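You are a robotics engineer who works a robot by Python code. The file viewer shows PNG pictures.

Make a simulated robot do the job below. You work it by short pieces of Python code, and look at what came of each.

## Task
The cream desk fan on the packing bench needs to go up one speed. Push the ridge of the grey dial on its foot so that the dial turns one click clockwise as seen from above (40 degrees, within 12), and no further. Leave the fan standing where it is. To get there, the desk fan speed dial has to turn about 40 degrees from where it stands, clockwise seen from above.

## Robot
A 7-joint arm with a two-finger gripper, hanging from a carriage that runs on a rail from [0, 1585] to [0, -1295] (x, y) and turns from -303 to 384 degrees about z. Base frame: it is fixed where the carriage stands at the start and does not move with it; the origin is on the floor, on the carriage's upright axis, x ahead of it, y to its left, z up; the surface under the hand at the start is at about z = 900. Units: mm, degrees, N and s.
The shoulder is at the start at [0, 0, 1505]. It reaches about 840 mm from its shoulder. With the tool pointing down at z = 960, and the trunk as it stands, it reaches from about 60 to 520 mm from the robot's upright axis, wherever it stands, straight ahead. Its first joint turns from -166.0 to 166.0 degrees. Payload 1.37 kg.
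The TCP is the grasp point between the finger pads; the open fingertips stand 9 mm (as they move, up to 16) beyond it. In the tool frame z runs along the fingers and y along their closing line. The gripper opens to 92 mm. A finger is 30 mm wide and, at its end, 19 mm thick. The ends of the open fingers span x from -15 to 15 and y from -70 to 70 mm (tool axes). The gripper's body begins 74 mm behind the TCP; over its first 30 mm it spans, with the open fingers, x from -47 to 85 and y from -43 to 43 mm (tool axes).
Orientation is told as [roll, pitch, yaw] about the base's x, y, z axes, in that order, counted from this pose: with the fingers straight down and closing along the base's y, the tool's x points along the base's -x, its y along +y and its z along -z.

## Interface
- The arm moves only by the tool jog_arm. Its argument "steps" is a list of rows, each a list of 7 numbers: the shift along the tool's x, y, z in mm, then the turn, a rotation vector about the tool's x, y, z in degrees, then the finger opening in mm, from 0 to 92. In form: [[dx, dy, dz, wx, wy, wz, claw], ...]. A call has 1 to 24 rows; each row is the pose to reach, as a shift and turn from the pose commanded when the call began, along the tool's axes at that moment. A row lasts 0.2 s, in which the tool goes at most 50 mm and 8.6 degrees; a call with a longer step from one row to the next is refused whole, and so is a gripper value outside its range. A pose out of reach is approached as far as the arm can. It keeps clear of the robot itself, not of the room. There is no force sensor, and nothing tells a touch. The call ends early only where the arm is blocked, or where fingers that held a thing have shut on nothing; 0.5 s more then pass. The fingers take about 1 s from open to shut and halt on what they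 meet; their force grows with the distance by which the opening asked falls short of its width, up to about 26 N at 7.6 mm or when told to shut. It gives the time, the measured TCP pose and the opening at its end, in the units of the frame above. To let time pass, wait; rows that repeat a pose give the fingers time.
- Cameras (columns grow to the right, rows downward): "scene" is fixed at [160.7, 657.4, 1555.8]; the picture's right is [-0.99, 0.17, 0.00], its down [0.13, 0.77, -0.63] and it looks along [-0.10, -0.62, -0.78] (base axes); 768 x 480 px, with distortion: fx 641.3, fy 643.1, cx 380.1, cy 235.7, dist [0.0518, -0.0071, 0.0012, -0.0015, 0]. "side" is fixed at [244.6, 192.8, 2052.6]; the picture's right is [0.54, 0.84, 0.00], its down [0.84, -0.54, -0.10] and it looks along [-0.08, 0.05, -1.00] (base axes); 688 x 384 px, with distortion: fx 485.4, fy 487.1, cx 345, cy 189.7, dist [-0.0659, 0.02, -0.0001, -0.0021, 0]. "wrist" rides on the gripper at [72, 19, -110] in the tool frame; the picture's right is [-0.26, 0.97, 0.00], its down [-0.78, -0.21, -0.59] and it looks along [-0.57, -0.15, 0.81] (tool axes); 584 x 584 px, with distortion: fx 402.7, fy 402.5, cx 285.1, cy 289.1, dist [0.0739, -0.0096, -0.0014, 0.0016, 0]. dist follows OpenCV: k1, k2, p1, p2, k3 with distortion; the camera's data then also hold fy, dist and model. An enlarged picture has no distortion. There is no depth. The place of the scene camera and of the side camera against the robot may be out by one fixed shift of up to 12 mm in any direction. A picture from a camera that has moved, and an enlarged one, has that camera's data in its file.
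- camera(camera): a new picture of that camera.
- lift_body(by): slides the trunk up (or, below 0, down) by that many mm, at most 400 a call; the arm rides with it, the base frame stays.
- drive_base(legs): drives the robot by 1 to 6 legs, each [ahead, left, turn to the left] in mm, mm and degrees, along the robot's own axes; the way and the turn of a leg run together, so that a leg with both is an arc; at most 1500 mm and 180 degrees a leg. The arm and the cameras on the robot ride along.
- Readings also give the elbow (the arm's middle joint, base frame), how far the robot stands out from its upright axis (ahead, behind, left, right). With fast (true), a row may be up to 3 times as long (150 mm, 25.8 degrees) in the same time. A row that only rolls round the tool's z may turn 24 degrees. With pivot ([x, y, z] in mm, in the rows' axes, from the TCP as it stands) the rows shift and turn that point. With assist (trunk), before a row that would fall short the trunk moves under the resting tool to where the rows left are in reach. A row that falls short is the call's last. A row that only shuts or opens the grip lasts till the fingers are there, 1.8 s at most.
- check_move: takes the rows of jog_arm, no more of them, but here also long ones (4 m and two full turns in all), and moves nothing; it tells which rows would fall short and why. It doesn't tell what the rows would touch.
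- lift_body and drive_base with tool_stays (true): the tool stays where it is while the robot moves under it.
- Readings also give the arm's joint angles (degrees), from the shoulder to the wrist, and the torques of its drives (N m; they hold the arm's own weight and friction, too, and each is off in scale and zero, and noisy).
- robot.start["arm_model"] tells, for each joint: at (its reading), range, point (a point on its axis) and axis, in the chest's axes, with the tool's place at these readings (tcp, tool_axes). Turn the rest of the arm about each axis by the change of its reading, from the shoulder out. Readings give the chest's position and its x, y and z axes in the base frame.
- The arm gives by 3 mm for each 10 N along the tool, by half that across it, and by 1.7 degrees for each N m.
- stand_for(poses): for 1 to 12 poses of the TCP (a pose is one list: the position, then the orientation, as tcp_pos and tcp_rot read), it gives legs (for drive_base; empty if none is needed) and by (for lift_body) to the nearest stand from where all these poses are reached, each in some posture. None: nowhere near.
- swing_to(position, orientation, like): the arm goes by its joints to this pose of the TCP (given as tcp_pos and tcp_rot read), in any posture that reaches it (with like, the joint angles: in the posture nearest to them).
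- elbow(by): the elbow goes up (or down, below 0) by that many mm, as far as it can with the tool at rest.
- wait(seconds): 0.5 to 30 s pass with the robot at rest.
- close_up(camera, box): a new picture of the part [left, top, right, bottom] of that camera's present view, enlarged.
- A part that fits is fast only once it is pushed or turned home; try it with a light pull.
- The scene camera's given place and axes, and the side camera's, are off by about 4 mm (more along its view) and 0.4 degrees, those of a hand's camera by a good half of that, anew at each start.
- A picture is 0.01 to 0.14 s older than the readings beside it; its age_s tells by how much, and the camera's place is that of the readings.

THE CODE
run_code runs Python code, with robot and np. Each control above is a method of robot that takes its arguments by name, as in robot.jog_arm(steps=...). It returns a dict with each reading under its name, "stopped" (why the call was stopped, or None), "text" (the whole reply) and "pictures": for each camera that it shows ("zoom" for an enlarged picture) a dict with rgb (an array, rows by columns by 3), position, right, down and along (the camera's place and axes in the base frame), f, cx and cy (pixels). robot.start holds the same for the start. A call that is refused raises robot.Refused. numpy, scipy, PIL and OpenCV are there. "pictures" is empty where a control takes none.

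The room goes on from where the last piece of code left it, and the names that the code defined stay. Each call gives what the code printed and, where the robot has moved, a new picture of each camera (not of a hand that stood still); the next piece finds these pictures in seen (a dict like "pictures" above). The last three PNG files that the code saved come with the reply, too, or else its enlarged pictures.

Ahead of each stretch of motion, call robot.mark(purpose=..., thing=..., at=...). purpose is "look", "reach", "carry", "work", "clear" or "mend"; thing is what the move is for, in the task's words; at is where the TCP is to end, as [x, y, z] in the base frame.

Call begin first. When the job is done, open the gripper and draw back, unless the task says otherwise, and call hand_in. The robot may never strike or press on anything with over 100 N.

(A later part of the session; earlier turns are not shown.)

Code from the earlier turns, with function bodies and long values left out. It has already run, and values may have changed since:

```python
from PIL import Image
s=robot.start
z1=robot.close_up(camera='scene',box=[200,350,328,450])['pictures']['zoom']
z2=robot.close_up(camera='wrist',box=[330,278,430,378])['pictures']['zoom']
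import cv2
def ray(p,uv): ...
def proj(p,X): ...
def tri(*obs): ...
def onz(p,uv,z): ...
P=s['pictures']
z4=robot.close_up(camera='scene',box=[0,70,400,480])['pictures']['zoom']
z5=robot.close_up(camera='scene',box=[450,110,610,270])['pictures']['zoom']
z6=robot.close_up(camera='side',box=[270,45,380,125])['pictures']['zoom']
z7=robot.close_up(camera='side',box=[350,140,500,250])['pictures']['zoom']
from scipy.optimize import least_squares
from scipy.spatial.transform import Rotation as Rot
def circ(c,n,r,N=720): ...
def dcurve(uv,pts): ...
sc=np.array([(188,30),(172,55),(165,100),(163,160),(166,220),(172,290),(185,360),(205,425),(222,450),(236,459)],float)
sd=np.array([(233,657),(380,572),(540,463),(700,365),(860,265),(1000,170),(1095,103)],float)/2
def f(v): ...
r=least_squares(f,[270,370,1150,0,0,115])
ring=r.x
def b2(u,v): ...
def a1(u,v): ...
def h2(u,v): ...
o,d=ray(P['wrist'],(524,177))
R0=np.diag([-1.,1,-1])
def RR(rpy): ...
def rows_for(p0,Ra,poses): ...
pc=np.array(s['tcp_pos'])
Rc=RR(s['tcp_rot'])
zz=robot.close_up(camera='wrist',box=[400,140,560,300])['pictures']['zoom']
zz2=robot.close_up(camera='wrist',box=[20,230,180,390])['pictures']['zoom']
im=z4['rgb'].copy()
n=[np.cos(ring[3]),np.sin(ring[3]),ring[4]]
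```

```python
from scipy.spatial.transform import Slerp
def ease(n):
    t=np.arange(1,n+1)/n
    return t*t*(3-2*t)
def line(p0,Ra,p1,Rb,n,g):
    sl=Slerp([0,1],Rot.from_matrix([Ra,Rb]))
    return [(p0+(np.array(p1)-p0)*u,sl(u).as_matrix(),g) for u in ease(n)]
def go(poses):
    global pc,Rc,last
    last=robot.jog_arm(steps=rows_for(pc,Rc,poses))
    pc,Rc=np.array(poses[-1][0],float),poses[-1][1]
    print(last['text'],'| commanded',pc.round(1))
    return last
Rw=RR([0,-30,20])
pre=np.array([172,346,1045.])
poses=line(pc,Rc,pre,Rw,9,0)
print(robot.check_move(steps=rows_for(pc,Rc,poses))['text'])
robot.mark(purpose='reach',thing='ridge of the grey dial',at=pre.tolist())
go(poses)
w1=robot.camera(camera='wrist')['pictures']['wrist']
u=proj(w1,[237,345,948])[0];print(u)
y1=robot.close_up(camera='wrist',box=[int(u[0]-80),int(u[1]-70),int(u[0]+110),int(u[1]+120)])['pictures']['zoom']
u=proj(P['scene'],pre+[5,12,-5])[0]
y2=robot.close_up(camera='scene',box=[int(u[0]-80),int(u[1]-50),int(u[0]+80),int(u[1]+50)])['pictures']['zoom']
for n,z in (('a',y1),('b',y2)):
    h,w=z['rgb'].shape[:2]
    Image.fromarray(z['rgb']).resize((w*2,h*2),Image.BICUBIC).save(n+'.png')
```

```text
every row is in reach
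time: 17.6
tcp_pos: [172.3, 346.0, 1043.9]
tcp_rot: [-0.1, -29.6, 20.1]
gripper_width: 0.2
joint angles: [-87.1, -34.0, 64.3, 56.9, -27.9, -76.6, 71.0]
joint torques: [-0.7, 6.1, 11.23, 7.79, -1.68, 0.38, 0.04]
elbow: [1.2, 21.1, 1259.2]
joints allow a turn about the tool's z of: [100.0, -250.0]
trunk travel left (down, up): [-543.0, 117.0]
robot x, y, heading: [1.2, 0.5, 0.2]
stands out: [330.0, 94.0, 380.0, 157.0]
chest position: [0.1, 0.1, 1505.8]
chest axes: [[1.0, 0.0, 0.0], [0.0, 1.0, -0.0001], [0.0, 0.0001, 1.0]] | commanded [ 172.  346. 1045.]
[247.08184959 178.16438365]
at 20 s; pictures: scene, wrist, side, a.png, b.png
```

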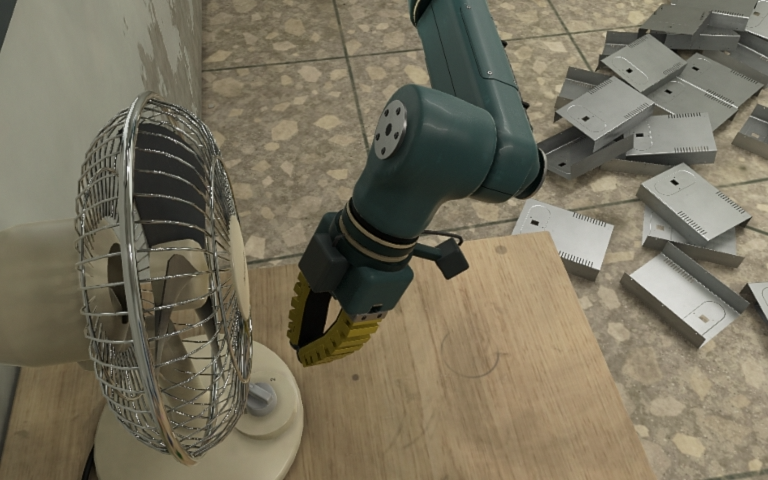

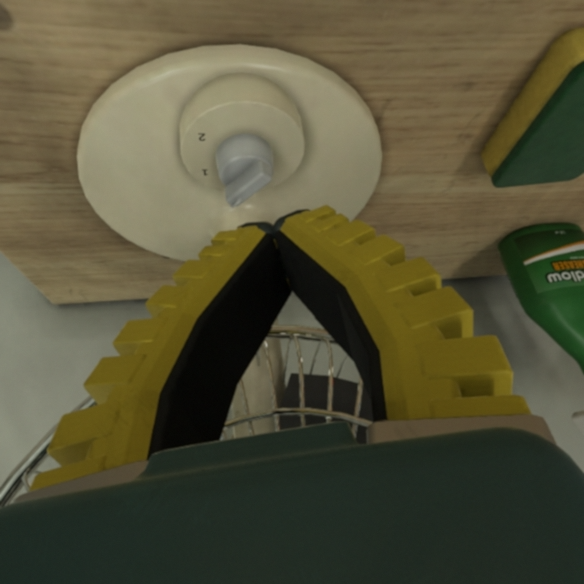

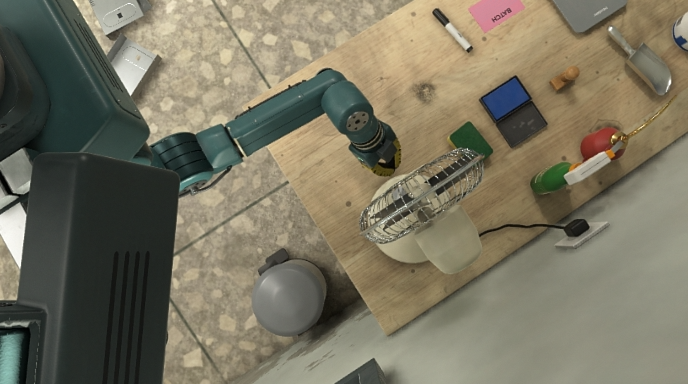

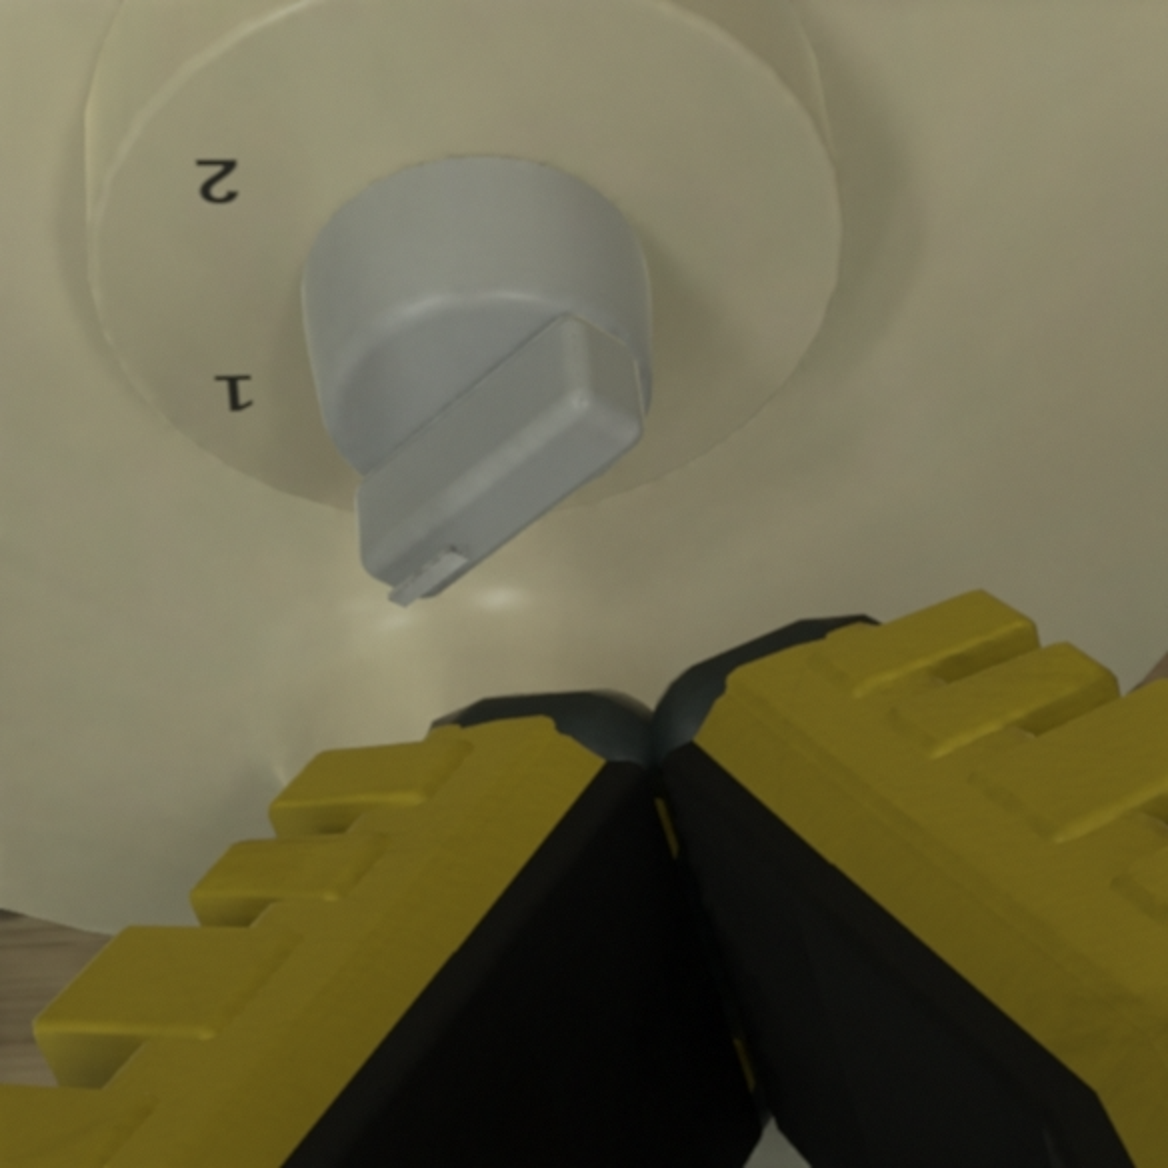

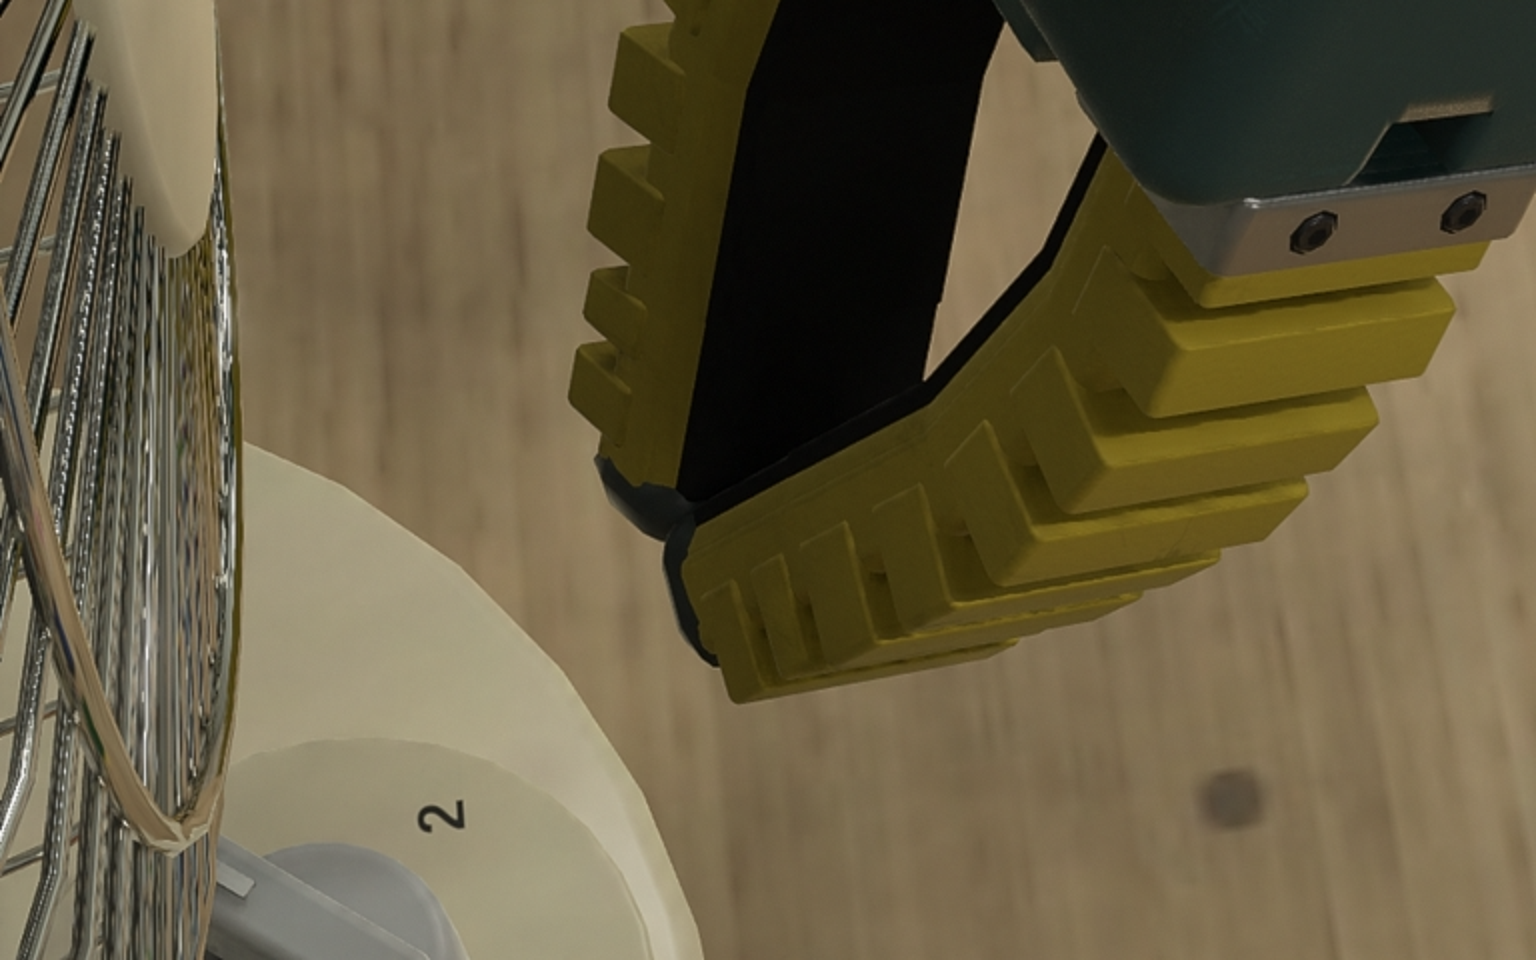

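```python
T0=(np.array(s['tcp_pos']),RR(s['tcp_rot']));T1=(np.array(last['tcp_pos']),RR(last['tcp_rot']))
def adj(p,d):
    A=np.stack([p['right'],p['down'],p['along']],1)
    B=A@Rot.from_rotvec(d[3:],degrees=True).as_matrix()
    q=dict(p);q['position']=p['position']+A@d[:3];q['right'],q['down'],q['along']=B.T
    return q
world={
 '2':[('s',z1,(426,142)),('w',z2,(171,227)),('w',y1,h2(217,181))],
 '1':[('w',z2,(192,328)),('w',y1,h2(233,392))],
 'w1':[('s',z1,a1(310,272)),('w',z2,b2(440,818)),('w',y1,h2(451,551))],
 'w2':[('s',z1,a1(280,314)),('w',z2,b2(475,828)),('w',y1,h2(469,559))],
 'w3':[('w',z2,b2(335,940)),('w',y1,h2(389,599))],
 'w4':[('w',z2,b2(370,955)),('w',y1,h2(406,607))],
 'A':[('s',z1,a1(728,472)),('w',z2,b2(628,470)),('w',y1,h2(580,399))],
 'B':[('s',z1,a1(650,605)),('w',z2,b2(755,505)),('w',y1,h2(636,428))],
 'k1':[('s',P['scene'],(299,324)),('w',P['wrist'],(275,290))],
 'k2':[('s',y2,h2(1232,800)),('w',P['wrist'],(334,233))],
 'k3':[('s',P['scene'],(351,319)),('w',P['wrist'],(263,245))],
}
tool={
 'r1d':[('w',y1,T1,(1,1),h2(980,591)),('w',y1,T1,(1,-1),h2(322,752)),('s',y2,T1,(-1,1),h2(735,702)),('s',y2,T1,(-1,-1),h2(569,398))],
 'r1p':[('w',y1,T1,(1,1),h2(1035,622)),('w',y1,T1,(1,-1),h2(270,808)),('s',y2,T1,(1,1),h2(1018,643)),('s',y2,T1,(-1,-1),h2(578,346))],
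 'r2d':[('w',y1,T1,(1,1),h2(1065,644)),('w',y1,T1,(1,-1),h2(235,842)),('s',y2,T1,(-1,-1),h2(583,313))],
 'r2p':[('w',y1,T1,(1,1),h2(1117,680)),('w',y1,T1,(1,-1),h2(190,897)),('s',y2,T1,(-1,-1),h2(594,270))],
 'in':[('w',y1,T1,(1,1),h2(692,741)),('w',y1,T1,(1,-1),h2(606,761)),('s',y2,T1,(-1,1),h2(696,527)),('s',y2,T1,(-1,-1),h2(676,487))],
 'open':[('w',zz,T0,(1,1),(1033-584,134)),('w',zz2,T0,(1,-1),(150,208)),('s',z5,T0,(-1,1),h2(683,885)),('s',z5,T0,(1,1),h2(905,855))],
}
def bundle():
    wk=list(world);tk=list(tool)
    x0=np.r_[np.zeros(12),np.concatenate([tri(*[(p,uv) for _,p,uv in world[k]])[0] for k in wk]),np.tile([14.5,19,5],len(tk))]
    def f(x):
        D={'s':x[:6],'w':x[6:12]}
        r=[x[:3]/8,x[3:6]/0.4,x[6:9]/2,x[9:12]/0.25]
        i=12
        for k in wk:
            X=x[i:i+3];i+=3
            for c,p,uv in world[k]:
                o,d=ray(adj(p,D[c]),uv);r.append(np.cross(X-o,d)/(0.8 if k[0]=='k' else 0.4))
        for k in tk:
            Q=x[i:i+3];i+=3
            r.append([(Q[0]-14.6)/0.4])
            for c,p,T,sg,uv in tool[k]:
                X=T[0]+T[1]@(Q*[sg[0],sg[1],1])
                o,d=ray(adj(p,D[c]),uv);r.append(np.cross(X-o,d)/0.4)
        return np.concatenate(r)
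    r=least_squares(f,x0);x=r.x
    print('cost',r.cost,'scene',x[:6].round(2),'wrist',x[6:12].round(2))
    sd_=np.sqrt(np.diag(np.linalg.inv(r.jac.T@r.jac)))
    out={k:x[12+3*i:15+3*i] for i,k in enumerate(wk+tk)}
    for i,k in enumerate(out):print(k,out[k].round(1),sd_[12+3*i:15+3*i].round(1))
    return x[:6],x[6:12],out
Ds,Dw,pts=bundle()
```

```text
cost 7.24758454588066 scene [-4.25 -9.37  4.13 -0.05  0.13 -0.21] wrist [ 0.12 -0.82 -0.19 -0.15 -0.2  -0.04]
2 [221.  320.9 933.4] [1.4 0.6 2.3]
1 [245.9 320.7 935.1] [5.4 0.6 5.3]
w1 [238.2 339.5 960.8] [1.4 0.5 2. ]
w2 [239.5 341.  960.6] [1.4 0.5 2. ]
w3 [243.5 333.8 961.9] [3.9 0.6 3.6]
w4 [245.1 335.3 961.7] [3.9 0.6 3.5]
A [221.7 350.3 958.3] [1.3 0.5 2.1]
B [225.3 355.5 958.3] [1.3 0.6 2.1]
k1 [189.8 233.4 893.4] [1.6 1.2 3.1]
k2 [133.  314.4 895.7] [1.3 0.9 3.1]
k3 [127.5 237.9 895.1] [1.4 1.2 3.3]
r1d [14.8 18.4 12.2] [0.3 0.3 2.1]
r1p [14.6 20.8  7.5] [0.2 0.3 2.1]
r2d [14.8 22.1  4.1] [0.3 0.4 2.2]
r2p [14.6 23.9 -0.2] [0.3 0.4 2.2]
in [13.8  2.3  5.9] [0.3 0.2 2.1]
open [14.7 71.4 -1.2] [0.2 0.7 1.9]
at 20 s; pictures: none, as the robot has not moved
```

```python
Z1,Z2,Y1,Y2=adj(z1,Ds),adj(z2,Dw),adj(y1,Dw),adj(y2,Ds)
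e1=np.array([a1(*q) for q in [(872,640),(850,750),(780,865),(680,945),(560,988),(450,998),(330,980),(220,915),(150,820)]])
e2=np.array([b2(*q) for q in [(72,350),(115,240),(200,165),(320,100),(450,77),(570,92),(670,145),(730,215)]])
e3=np.array([h2(*q) for q in [(303,280),(325,222),(375,180),(430,161),(490,155),(550,168),(605,200),(640,245)]])
def f(v):
    C=circ(v[:3],[0,0,1],v[3])
    return np.r_[dcurve(proj(Z1,C),e1),dcurve(proj(Z2,C),e2),dcurve(proj(Y1,C),e3)]
r=least_squares(f,[234,344,934,17]);print('base circle',r.x.round(2),r.fun.round(1));base=r.x
# ridge foot edges
for nm,c,qs in (('scene +side',Z1,[a1(190,447),a1(640,713)]),('w0 -side',Z2,[b2(250,722),b2(560,342)]),('w1 -side',Y1,[h2(372,470),h2(562,319)])):
    a,b=[onz(c,q,949) for q in qs];d=a-b;n=np.array([-d[1],d[0]])/np.linalg.norm(d[:2])
    print(nm,a.round(1),b.round(1),np.degrees(np.arctan2(d[1],d[0])).round(1),'offset',((a[:2]-base[:2])@n).round(2))
def ridge_lines(c,ang,L=14.8,h=4.6,z0=949,z1_=959.5):
    e=np.array([np.cos(np.radians(ang)),np.sin(np.radians(ang)),0]);n=np.array([-e[1],e[0],0])
    cs=[np.array([c[0],c[1],0])+e*L*i+n*h*j for i,j in ((1,1),(1,-1),(-1,-1),(-1,1),(1,1))]
    out=[np.array(cs)+[0,0,z] for z in (z0,z1_)]
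    out+=[np.array([q+[0,0,z0],q+[0,0,z1_]]) for q in cs[:4]]
    return out
def overlay(cam,lines,name,k=2,crop=None):
    h,w=cam['rgb'].shape[:2]
    im=np.array(Image.fromarray(cam['rgb']).resize((w*k,h*k),Image.BICUBIC))
    for L in lines:
        uv=(proj(cam,L)+0.5)*k-0.5
        cv2.polylines(im,[(uv*16).round().astype(np.int32)],False,(255,0,0),1,cv2.LINE_AA,4)
    if crop: im=im[crop[1]*k:crop[3]*k,crop[0]*k:crop[2]*k]
    Image.fromarray(im).save(name)
Ls=ridge_lines(base,-39)+[circ(base[:3],[0,0,1],base[3]),circ([*base[:2],949],[0,0,1],15)]
overlay(Z1,Ls,'a.png',4,(270,120,470,340));overlay(Y1,Ls,'b.png',4,(120,50,360,320))
```

```text
base circle [234.48 343.89 933.21  16.05] [0.1 1.3 2.2 1.9 0.5 0.3 0.3 0.1 0.1 0.2 0.2 1.8 0.5 0.1 0.2 1.2 1.1 0.1
 0.6 0.9 0.3 0.6 0.6 1.5 0.2]
scene +side [245.  340.6 949. ] [227.  355.7 949. ] -39.9 offset 4.23
w0 -side [241.6 332.4 949. ] [221.9 349.2 949. ] -40.4 offset -4.08
w1 -side [241.  333.1 949. ] [221.8 349.8 949. ] -40.8 offset -3.88
at 20 s; pictures: a.png, b.png
```

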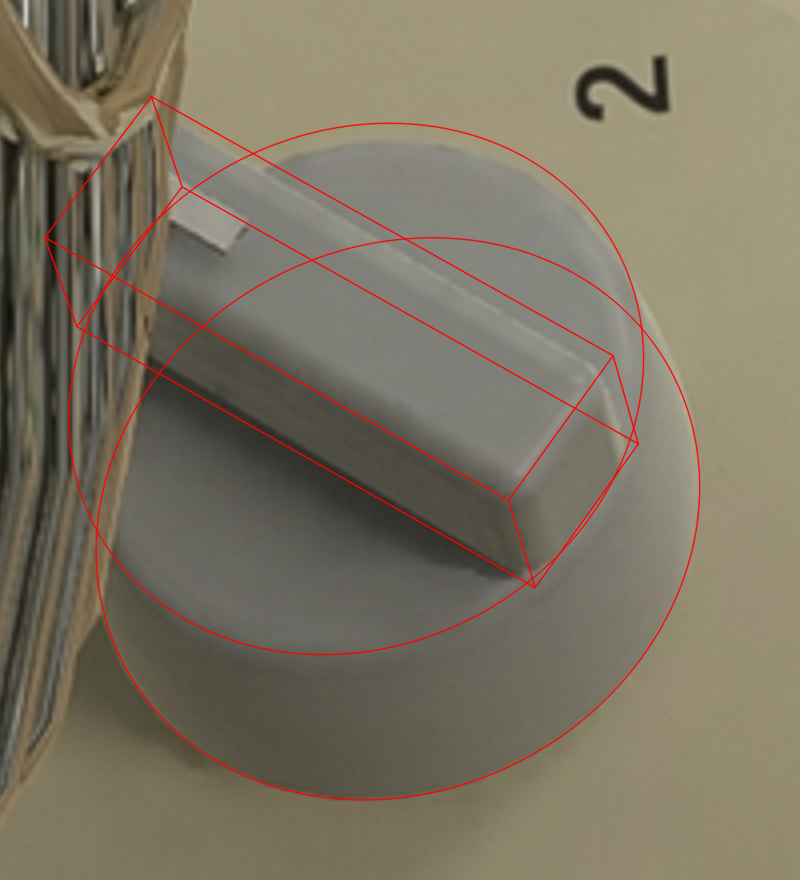

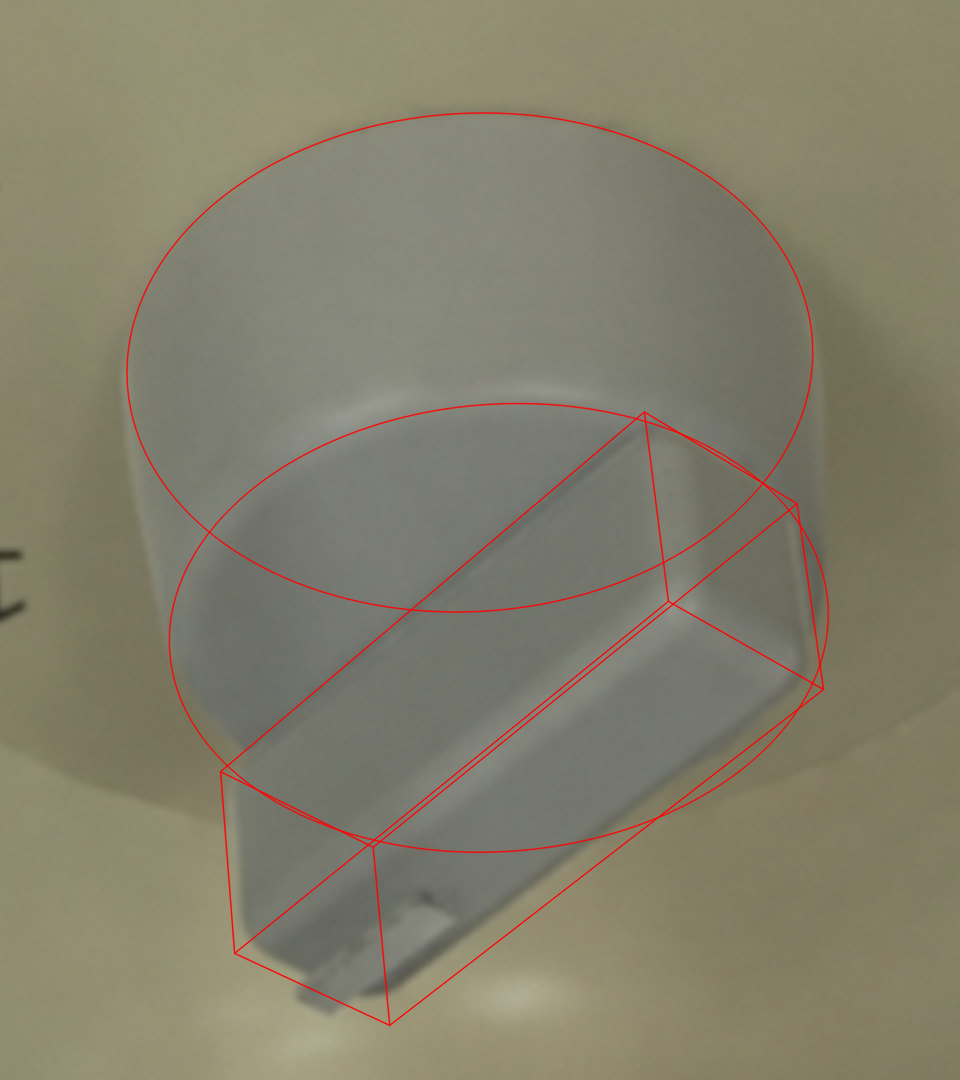

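```python
C=base[:2].copy()
Rw=RR([0,-27,20])
Q=np.array([-14.8,-18.4,12.2])
en=np.array([np.cos(np.radians(20)),np.sin(np.radians(20)),0]);el=np.array([-en[1],en[0],0])
def tcp_for(nn,ll,z): return np.array([*C,z])+en*nn+el*ll-Rw@Q
def corner(r):
    X=np.array(r['tcp_pos'])+RR(r['tcp_rot'])@Q-[*C,0]
    return np.array([X@en,X@el,X[2]]).round(2)
near=tcp_for(-14.5,5,956.8)
poses=line(pc,Rc,near,Rw,7,0)
print(robot.check_move(steps=rows_for(pc,Rc,poses))['text'])
robot.mark(purpose='reach',thing='ridge of the grey dial',at=near.tolist())
go(poses);print('corner',corner(last))
def look(ang):
    a=robot.close_up(camera='scene',box=[210,355,338,435])['pictures']['zoom']
    b=robot.close_up(camera='wrist',box=[110,120,330,340])['pictures']['zoom']
    A,B=adj(a,Ds),adj(b,Dw)
    p,R=np.array(last['tcp_pos']),RR(last['tcp_rot'])
    F=[np.array([p+R@(Q*[i,j,1]) for i,j in ((1,1),(1,-1),(-1,-1),(-1,1),(1,1))])]
    Ls=ridge_lines(C,ang,14.4,4)+[circ(base[:3],[0,0,1],base[3])]+F
    overlay(A,Ls,'a.png');overlay(B,Ls,'b.png')
    return a,b
n1,n2=look(-40.3);T2=(np.array(last['tcp_pos']),RR(last['tcp_rot']))
```

```text
every row is in reach
time: 23.8
tcp_pos: [194.1, 355.9, 959.4]
tcp_rot: [-0.2, -26.8, 20.2]
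gripper_width: 0.2
joint angles: [-82.0, -21.2, 51.8, 44.0, -26.4, -63.9, 71.4]
joint torques: [-0.59, 8.32, 10.87, 7.47, -1.56, 0.34, 0.02]
elbow: [3.3, 52.5, 1244.0]
joints allow a turn about the tool's z of: [100.0, -250.0]
trunk travel left (down, up): [-543.0, 117.0]
robot x, y, heading: [1.2, 0.5, 0.2]
stands out: [330.0, 94.0, 390.0, 129.0]
chest position: [0.1, 0.2, 1505.8]
chest axes: [[1.0, 0.0, 0.0], [0.0, 1.0, 0.0], [0.0, 0.0, 1.0]] | commanded [195.3 354.5 961. ]
corner [-15.09   6.72 955.24]
at 25 s; pictures: scene, wrist, side, a.png, b.png
```

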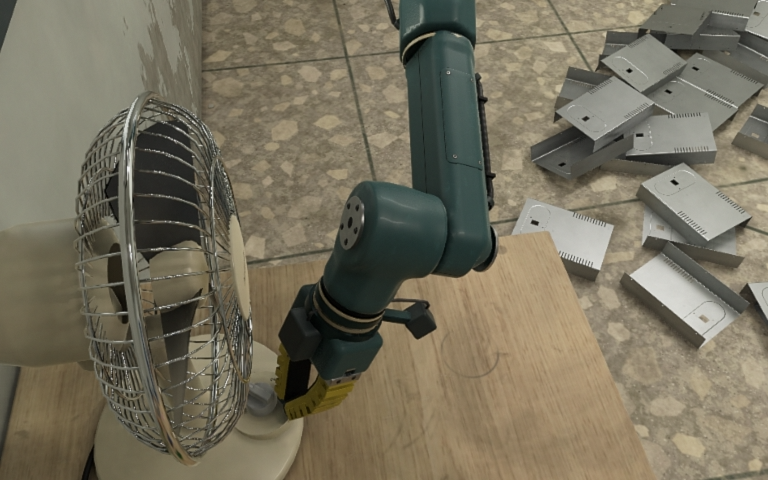

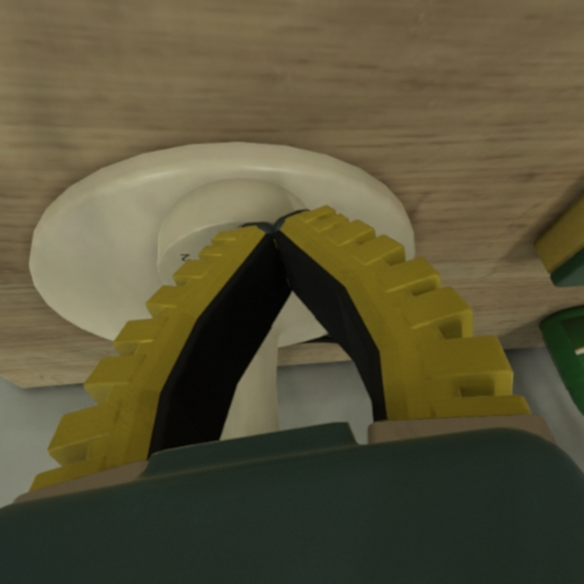

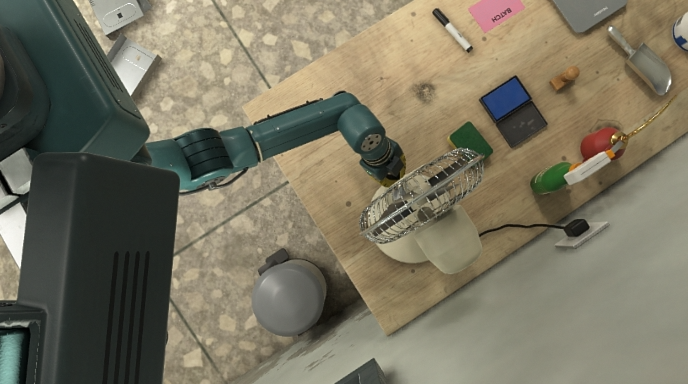

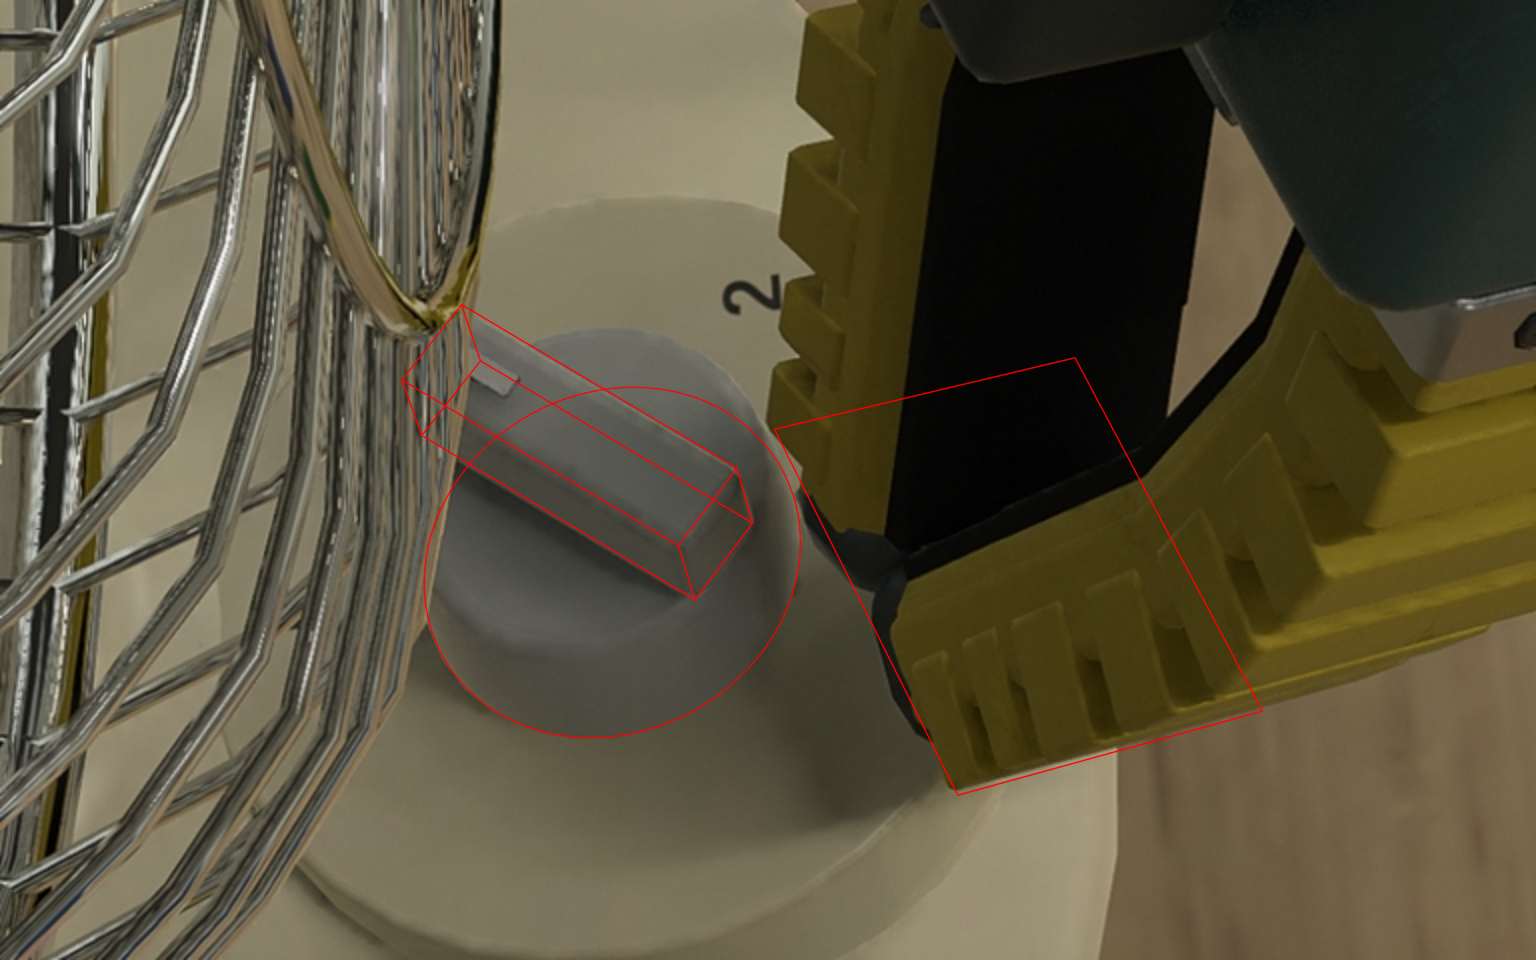

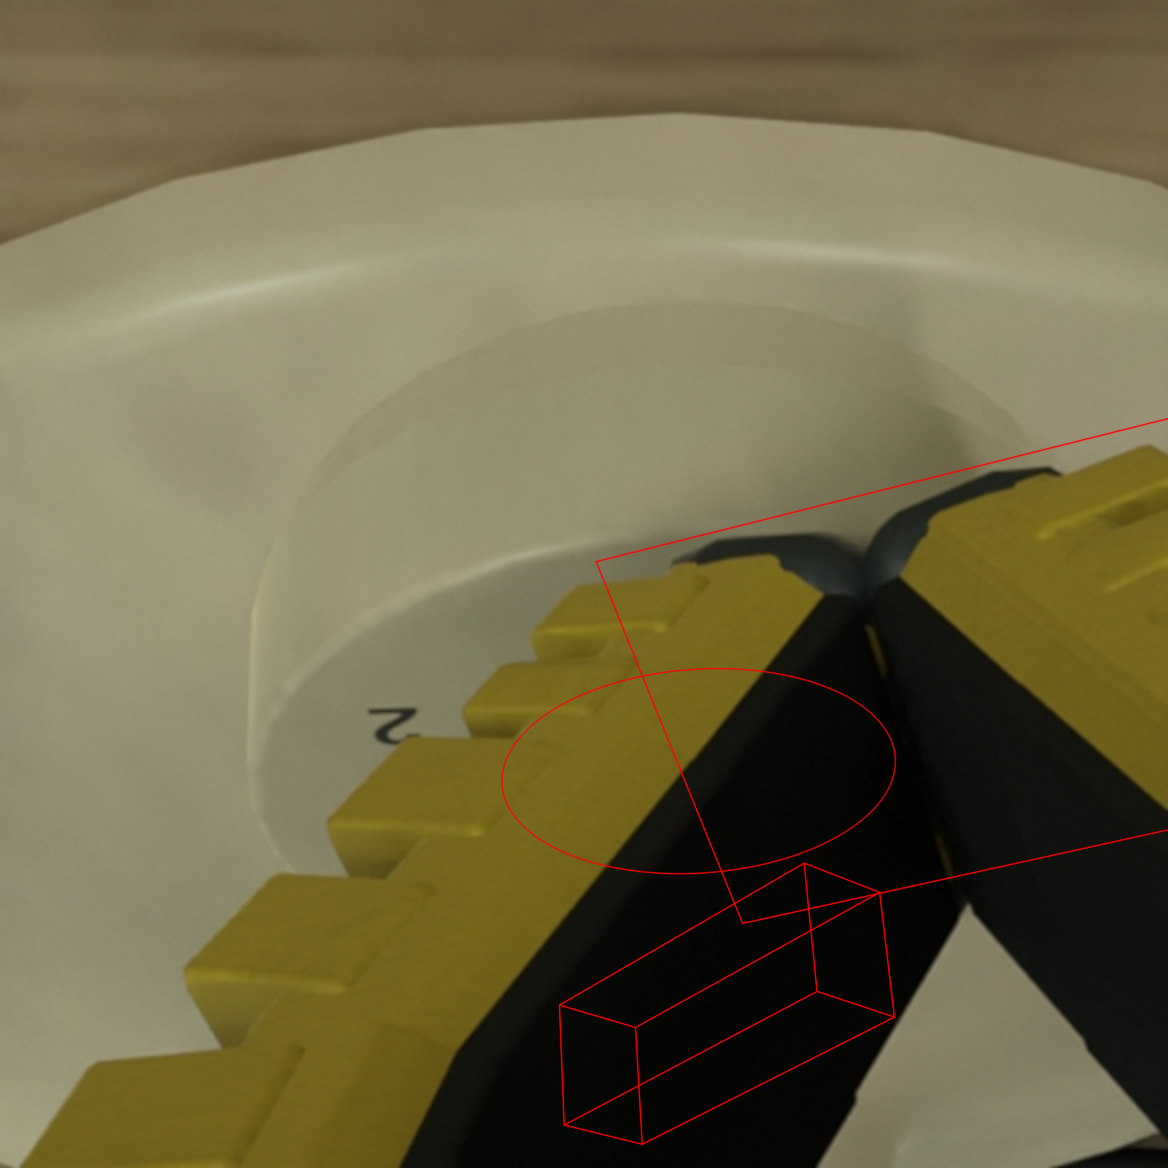

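```python
print(proj(adj(n2,Dw),pts['2'])*2)
world['2'].append(('w',n2,h2(396,727)))
tool['r1d']+=[('s',n1,T2,(-1,1),h2(955,792)),('s',n1,T2,(-1,-1),h2(766,423))]
tool['r2d']+=[('s',n1,T2,(-1,-1),h2(777,330))]
Ds,Dw,pts=bundle()
Z1,Z2,Y1=adj(z1,Ds),adj(z2,Dw),adj(y1,Dw)
def f(v):
    C_=circ(v[:3],[0,0,1],v[3])
    return np.r_[dcurve(proj(Z1,C_),e1),dcurve(proj(Z2,C_),e2),dcurve(proj(Y1,C_),e3)]
r=least_squares(f,base);base=r.x;print('base',base.round(2))
C=base[:2].copy();Q=pts['r1d']*[-1,-1,1];print(corner(last))
```

```text
[[397.0218116  699.15452316]]
cost 14.258387711242332 scene [ -6.19 -10.08   4.38  -0.07   0.32  -0.35] wrist [-0.31 -0.84  1.03 -0.2  -0.03  0.02]
2 [219.9 321.5 935.9] [0.9 0.4 1.6]
1 [245.9 321.3 935.8] [5.3 0.5 5.2]
w1 [237.4 339.8 962.1] [1.  0.4 1.6]
w2 [238.7 341.4 961.9] [1.  0.4 1.6]
w3 [243.7 334.2 962.3] [3.8 0.5 3.4]
w4 [245.4 335.7 962. ] [3.8 0.5 3.4]
A [220.9 350.5 959.6] [0.9 0.4 1.6]
B [224.5 355.7 959.6] [0.9 0.5 1.6]
k1 [188.8 234.7 895.9] [1.1 1.  2.2]
k2 [132.3 315.1 898.2] [0.9 0.8 2.3]
k3 [126.7 239.3 897.9] [1.  1.1 2.3]
r1d [14.8 18.4 11.3] [0.3 0.2 1.8]
r1p [14.6 20.6  6.8] [0.2 0.3 1.7]
r2d [15.  21.9  3.1] [0.3 0.4 1.9]
r2p [14.7 23.6 -1. ] [0.3 0.4 1.8]
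in [13.8  2.3  5.2] [0.3 0.2 1.8]
open [14.7 70.5 -1.6] [0.2 0.6 1.6]
base [233.62 344.3  934.93  16.  ]
[-14.82   6.09 956.04]
at 25 s; pictures: none, as the robot has not moved
```

```python
c0=corner(last);p0=pc.copy()
def cmd(nn,ll,z): return p0+en*(nn-c0[0])+el*(ll-c0[1])+[0,0,z-c0[2]]
way=[(-13.3,5.8,956.7),(-11.5,5.6,957.1),(-9.9,6.0,957.1),(-8.4,6.9,957.1),(-6.9,7.7,957.1),(-5.4,8.3,957.1),(-4.1,8.7,957.1),(-3.2,8.9,957.1)]
poses=[(cmd(*w),Rw,0) for w in way]
robot.mark(purpose='work',thing='ridge of the grey dial',at=poses[-1][0].tolist())
go(poses);print('corner',corner(last))
m1,m2=look(-80.3)
```

```text
time: 28.0
tcp_pos: [205.2, 362.8, 961.7]
tcp_rot: [-0.1, -26.8, 20.2]
gripper_width: 0.2
joint angles: [-80.4, -18.9, 51.1, 42.6, -26.1, -63.3, 69.7]
joint torques: [0.74, 8.68, 10.48, 7.29, -1.6, 0.24, -0.07]
elbow: [8.8, 59.7, 1243.2]
joints allow a turn about the tool's z of: [100.0, -250.0]
trunk travel left (down, up): [-543.0, 117.0]
robot x, y, heading: [1.2, 0.5, 0.2]
stands out: [330.0, 94.0, 396.0, 124.0]
chest position: [0.0, 0.3, 1505.8]
chest axes: [[1.0, 0.0001, -0.0001], [-0.0001, 1.0, 0.0001], [0.0001, -0.0001, 1.0]] | commanded [205.2 361.1 962. ]
corner [ -2.01   8.8  958.31]
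at 30 s; pictures: scene, wrist, side, a.png, b.png
```

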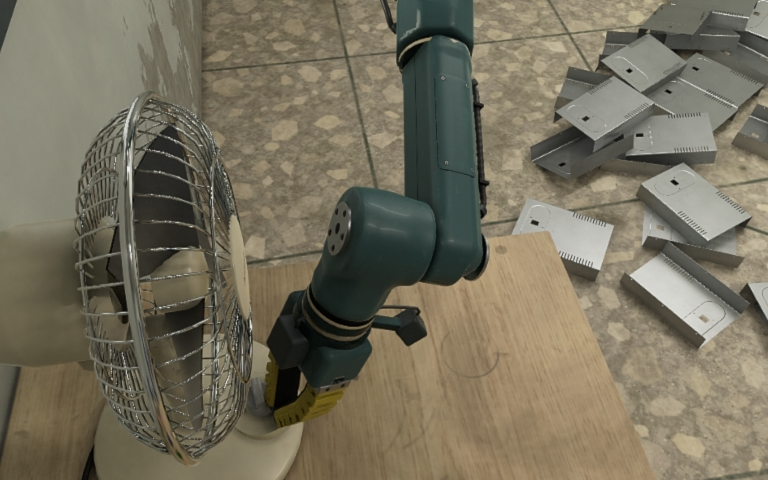

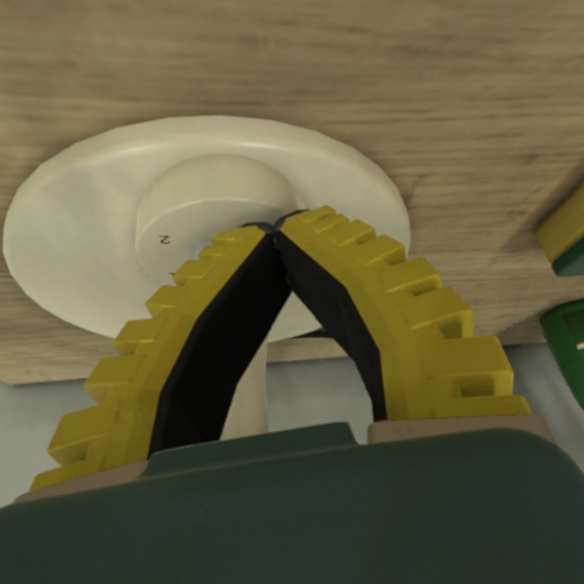

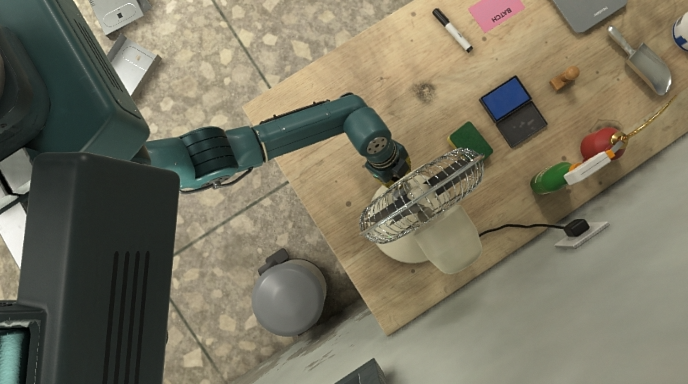

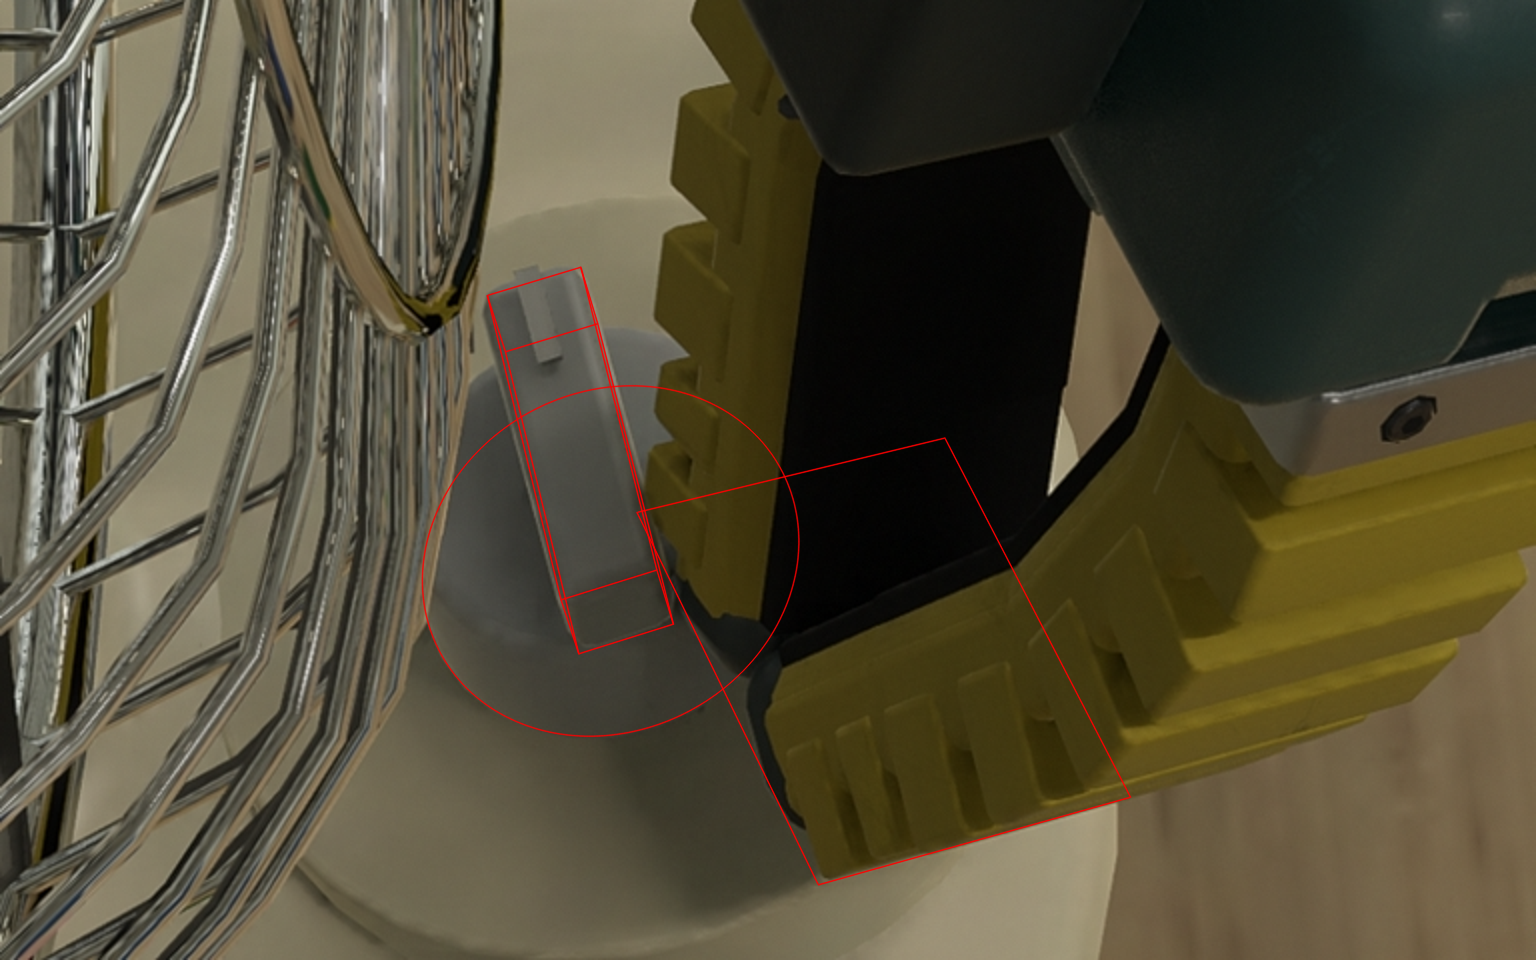

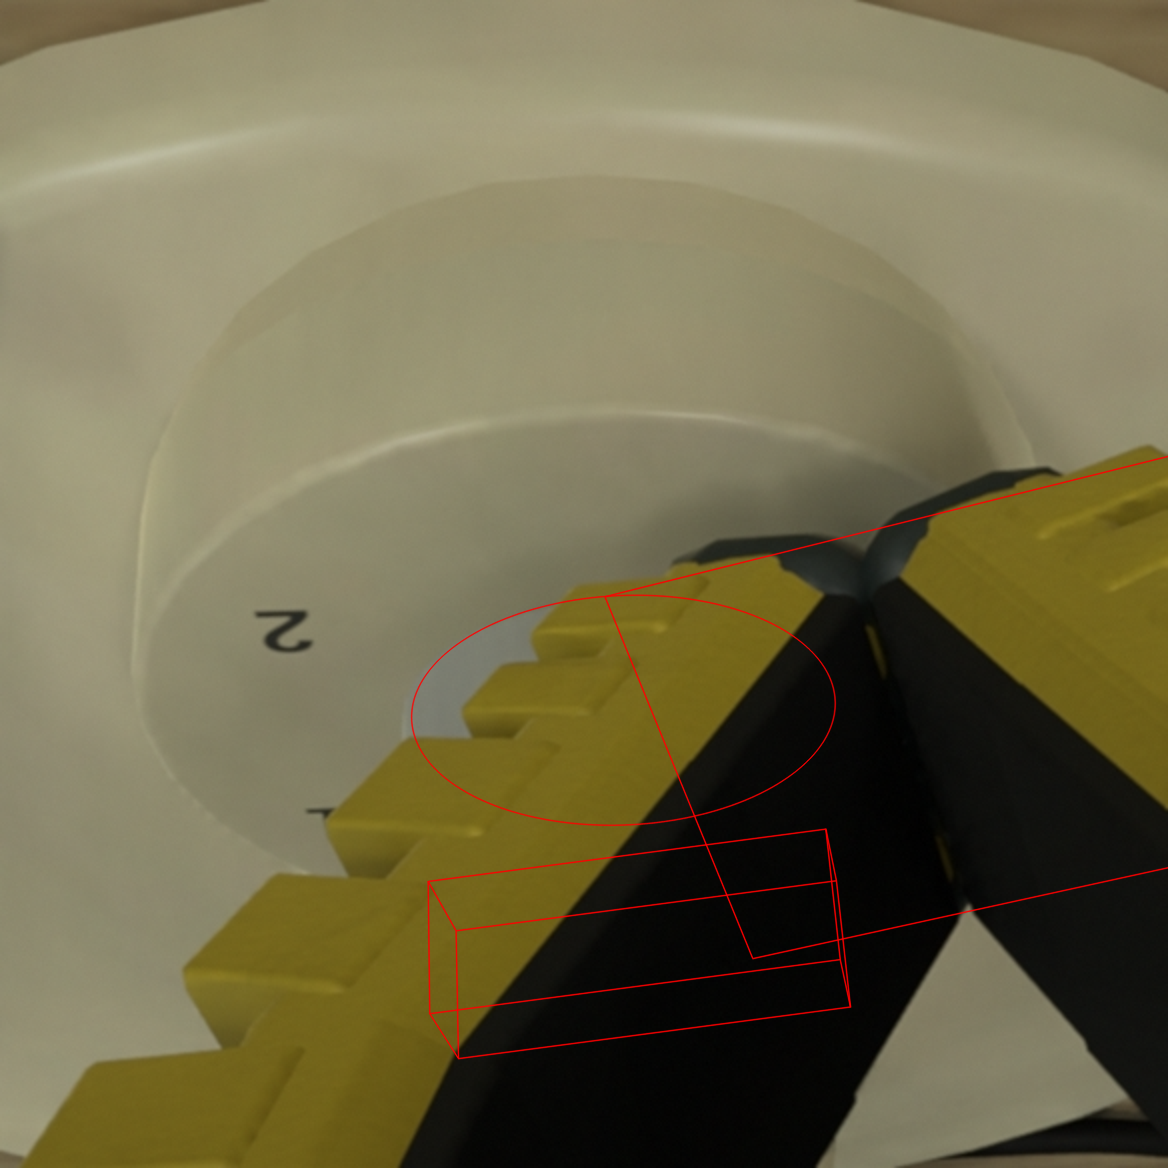

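```python
end=pc-en*70+[0,0,100]
poses=line(pc,Rc,end,Rw,8,92)
poses=[(p,R,0 if i<3 else 92) for i,(p,R,g) in enumerate(poses)]
print(robot.check_move(steps=rows_for(pc,Rc,poses))['text'])
robot.mark(purpose='clear',thing='ridge of the grey dial',at=end.tolist())
go(poses)
f1=robot.close_up(camera='scene',box=[200,350,328,450])['pictures']['zoom']
w=robot.camera(camera='wrist');print(w.get('gripper_width'));u=proj(adj(w['pictures']['wrist'],Dw),[*C,948])[0]
f2=robot.close_up(camera='wrist',box=[int(u[0]-60),int(u[1]-60),int(u[0]+60),int(u[1]+60)])['pictures']['zoom']
Ls=ridge_lines(C,-80.3,14.4,4,950.5,961)+[circ(base[:3],[0,0,1],base[3])]
overlay(adj(f1,Ds),Ls,'a.png');overlay(adj(f2,Dw),Ls,'b.png')
Image.fromarray(np.hstack([z1['rgb'],f1['rgb']])).save('c.png')
```

```text
every row is in reach
time: 34.1
tcp_pos: [139.2, 337.3, 1062.1]
tcp_rot: [0.1, -27.0, 19.9]
gripper_width: 92.1
joint angles: [-92.0, -37.8, 66.6, 62.5, -25.8, -83.3, 73.4]
joint torques: [0.08, 6.17, 10.8, 7.45, -1.53, 0.19, 0.05]
elbow: [0.5, 12.0, 1263.5]
joints allow a turn about the tool's z of: [100.0, -250.0]
trunk travel left (down, up): [-543.0, 117.0]
robot x, y, heading: [1.2, 0.5, 0.2]
stands out: [330.0, 94.0, 409.0, 165.0]
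chest position: [0.1, 0.2, 1505.8]
chest axes: [[1.0, 0.0, 0.0], [0.0, 1.0, 0.0], [0.0, 0.0, 1.0]] | commanded [ 139.4  337.2 1062. ]
None
at 36 s; pictures: scene, wrist, side, a.png, b.png, c.png
```

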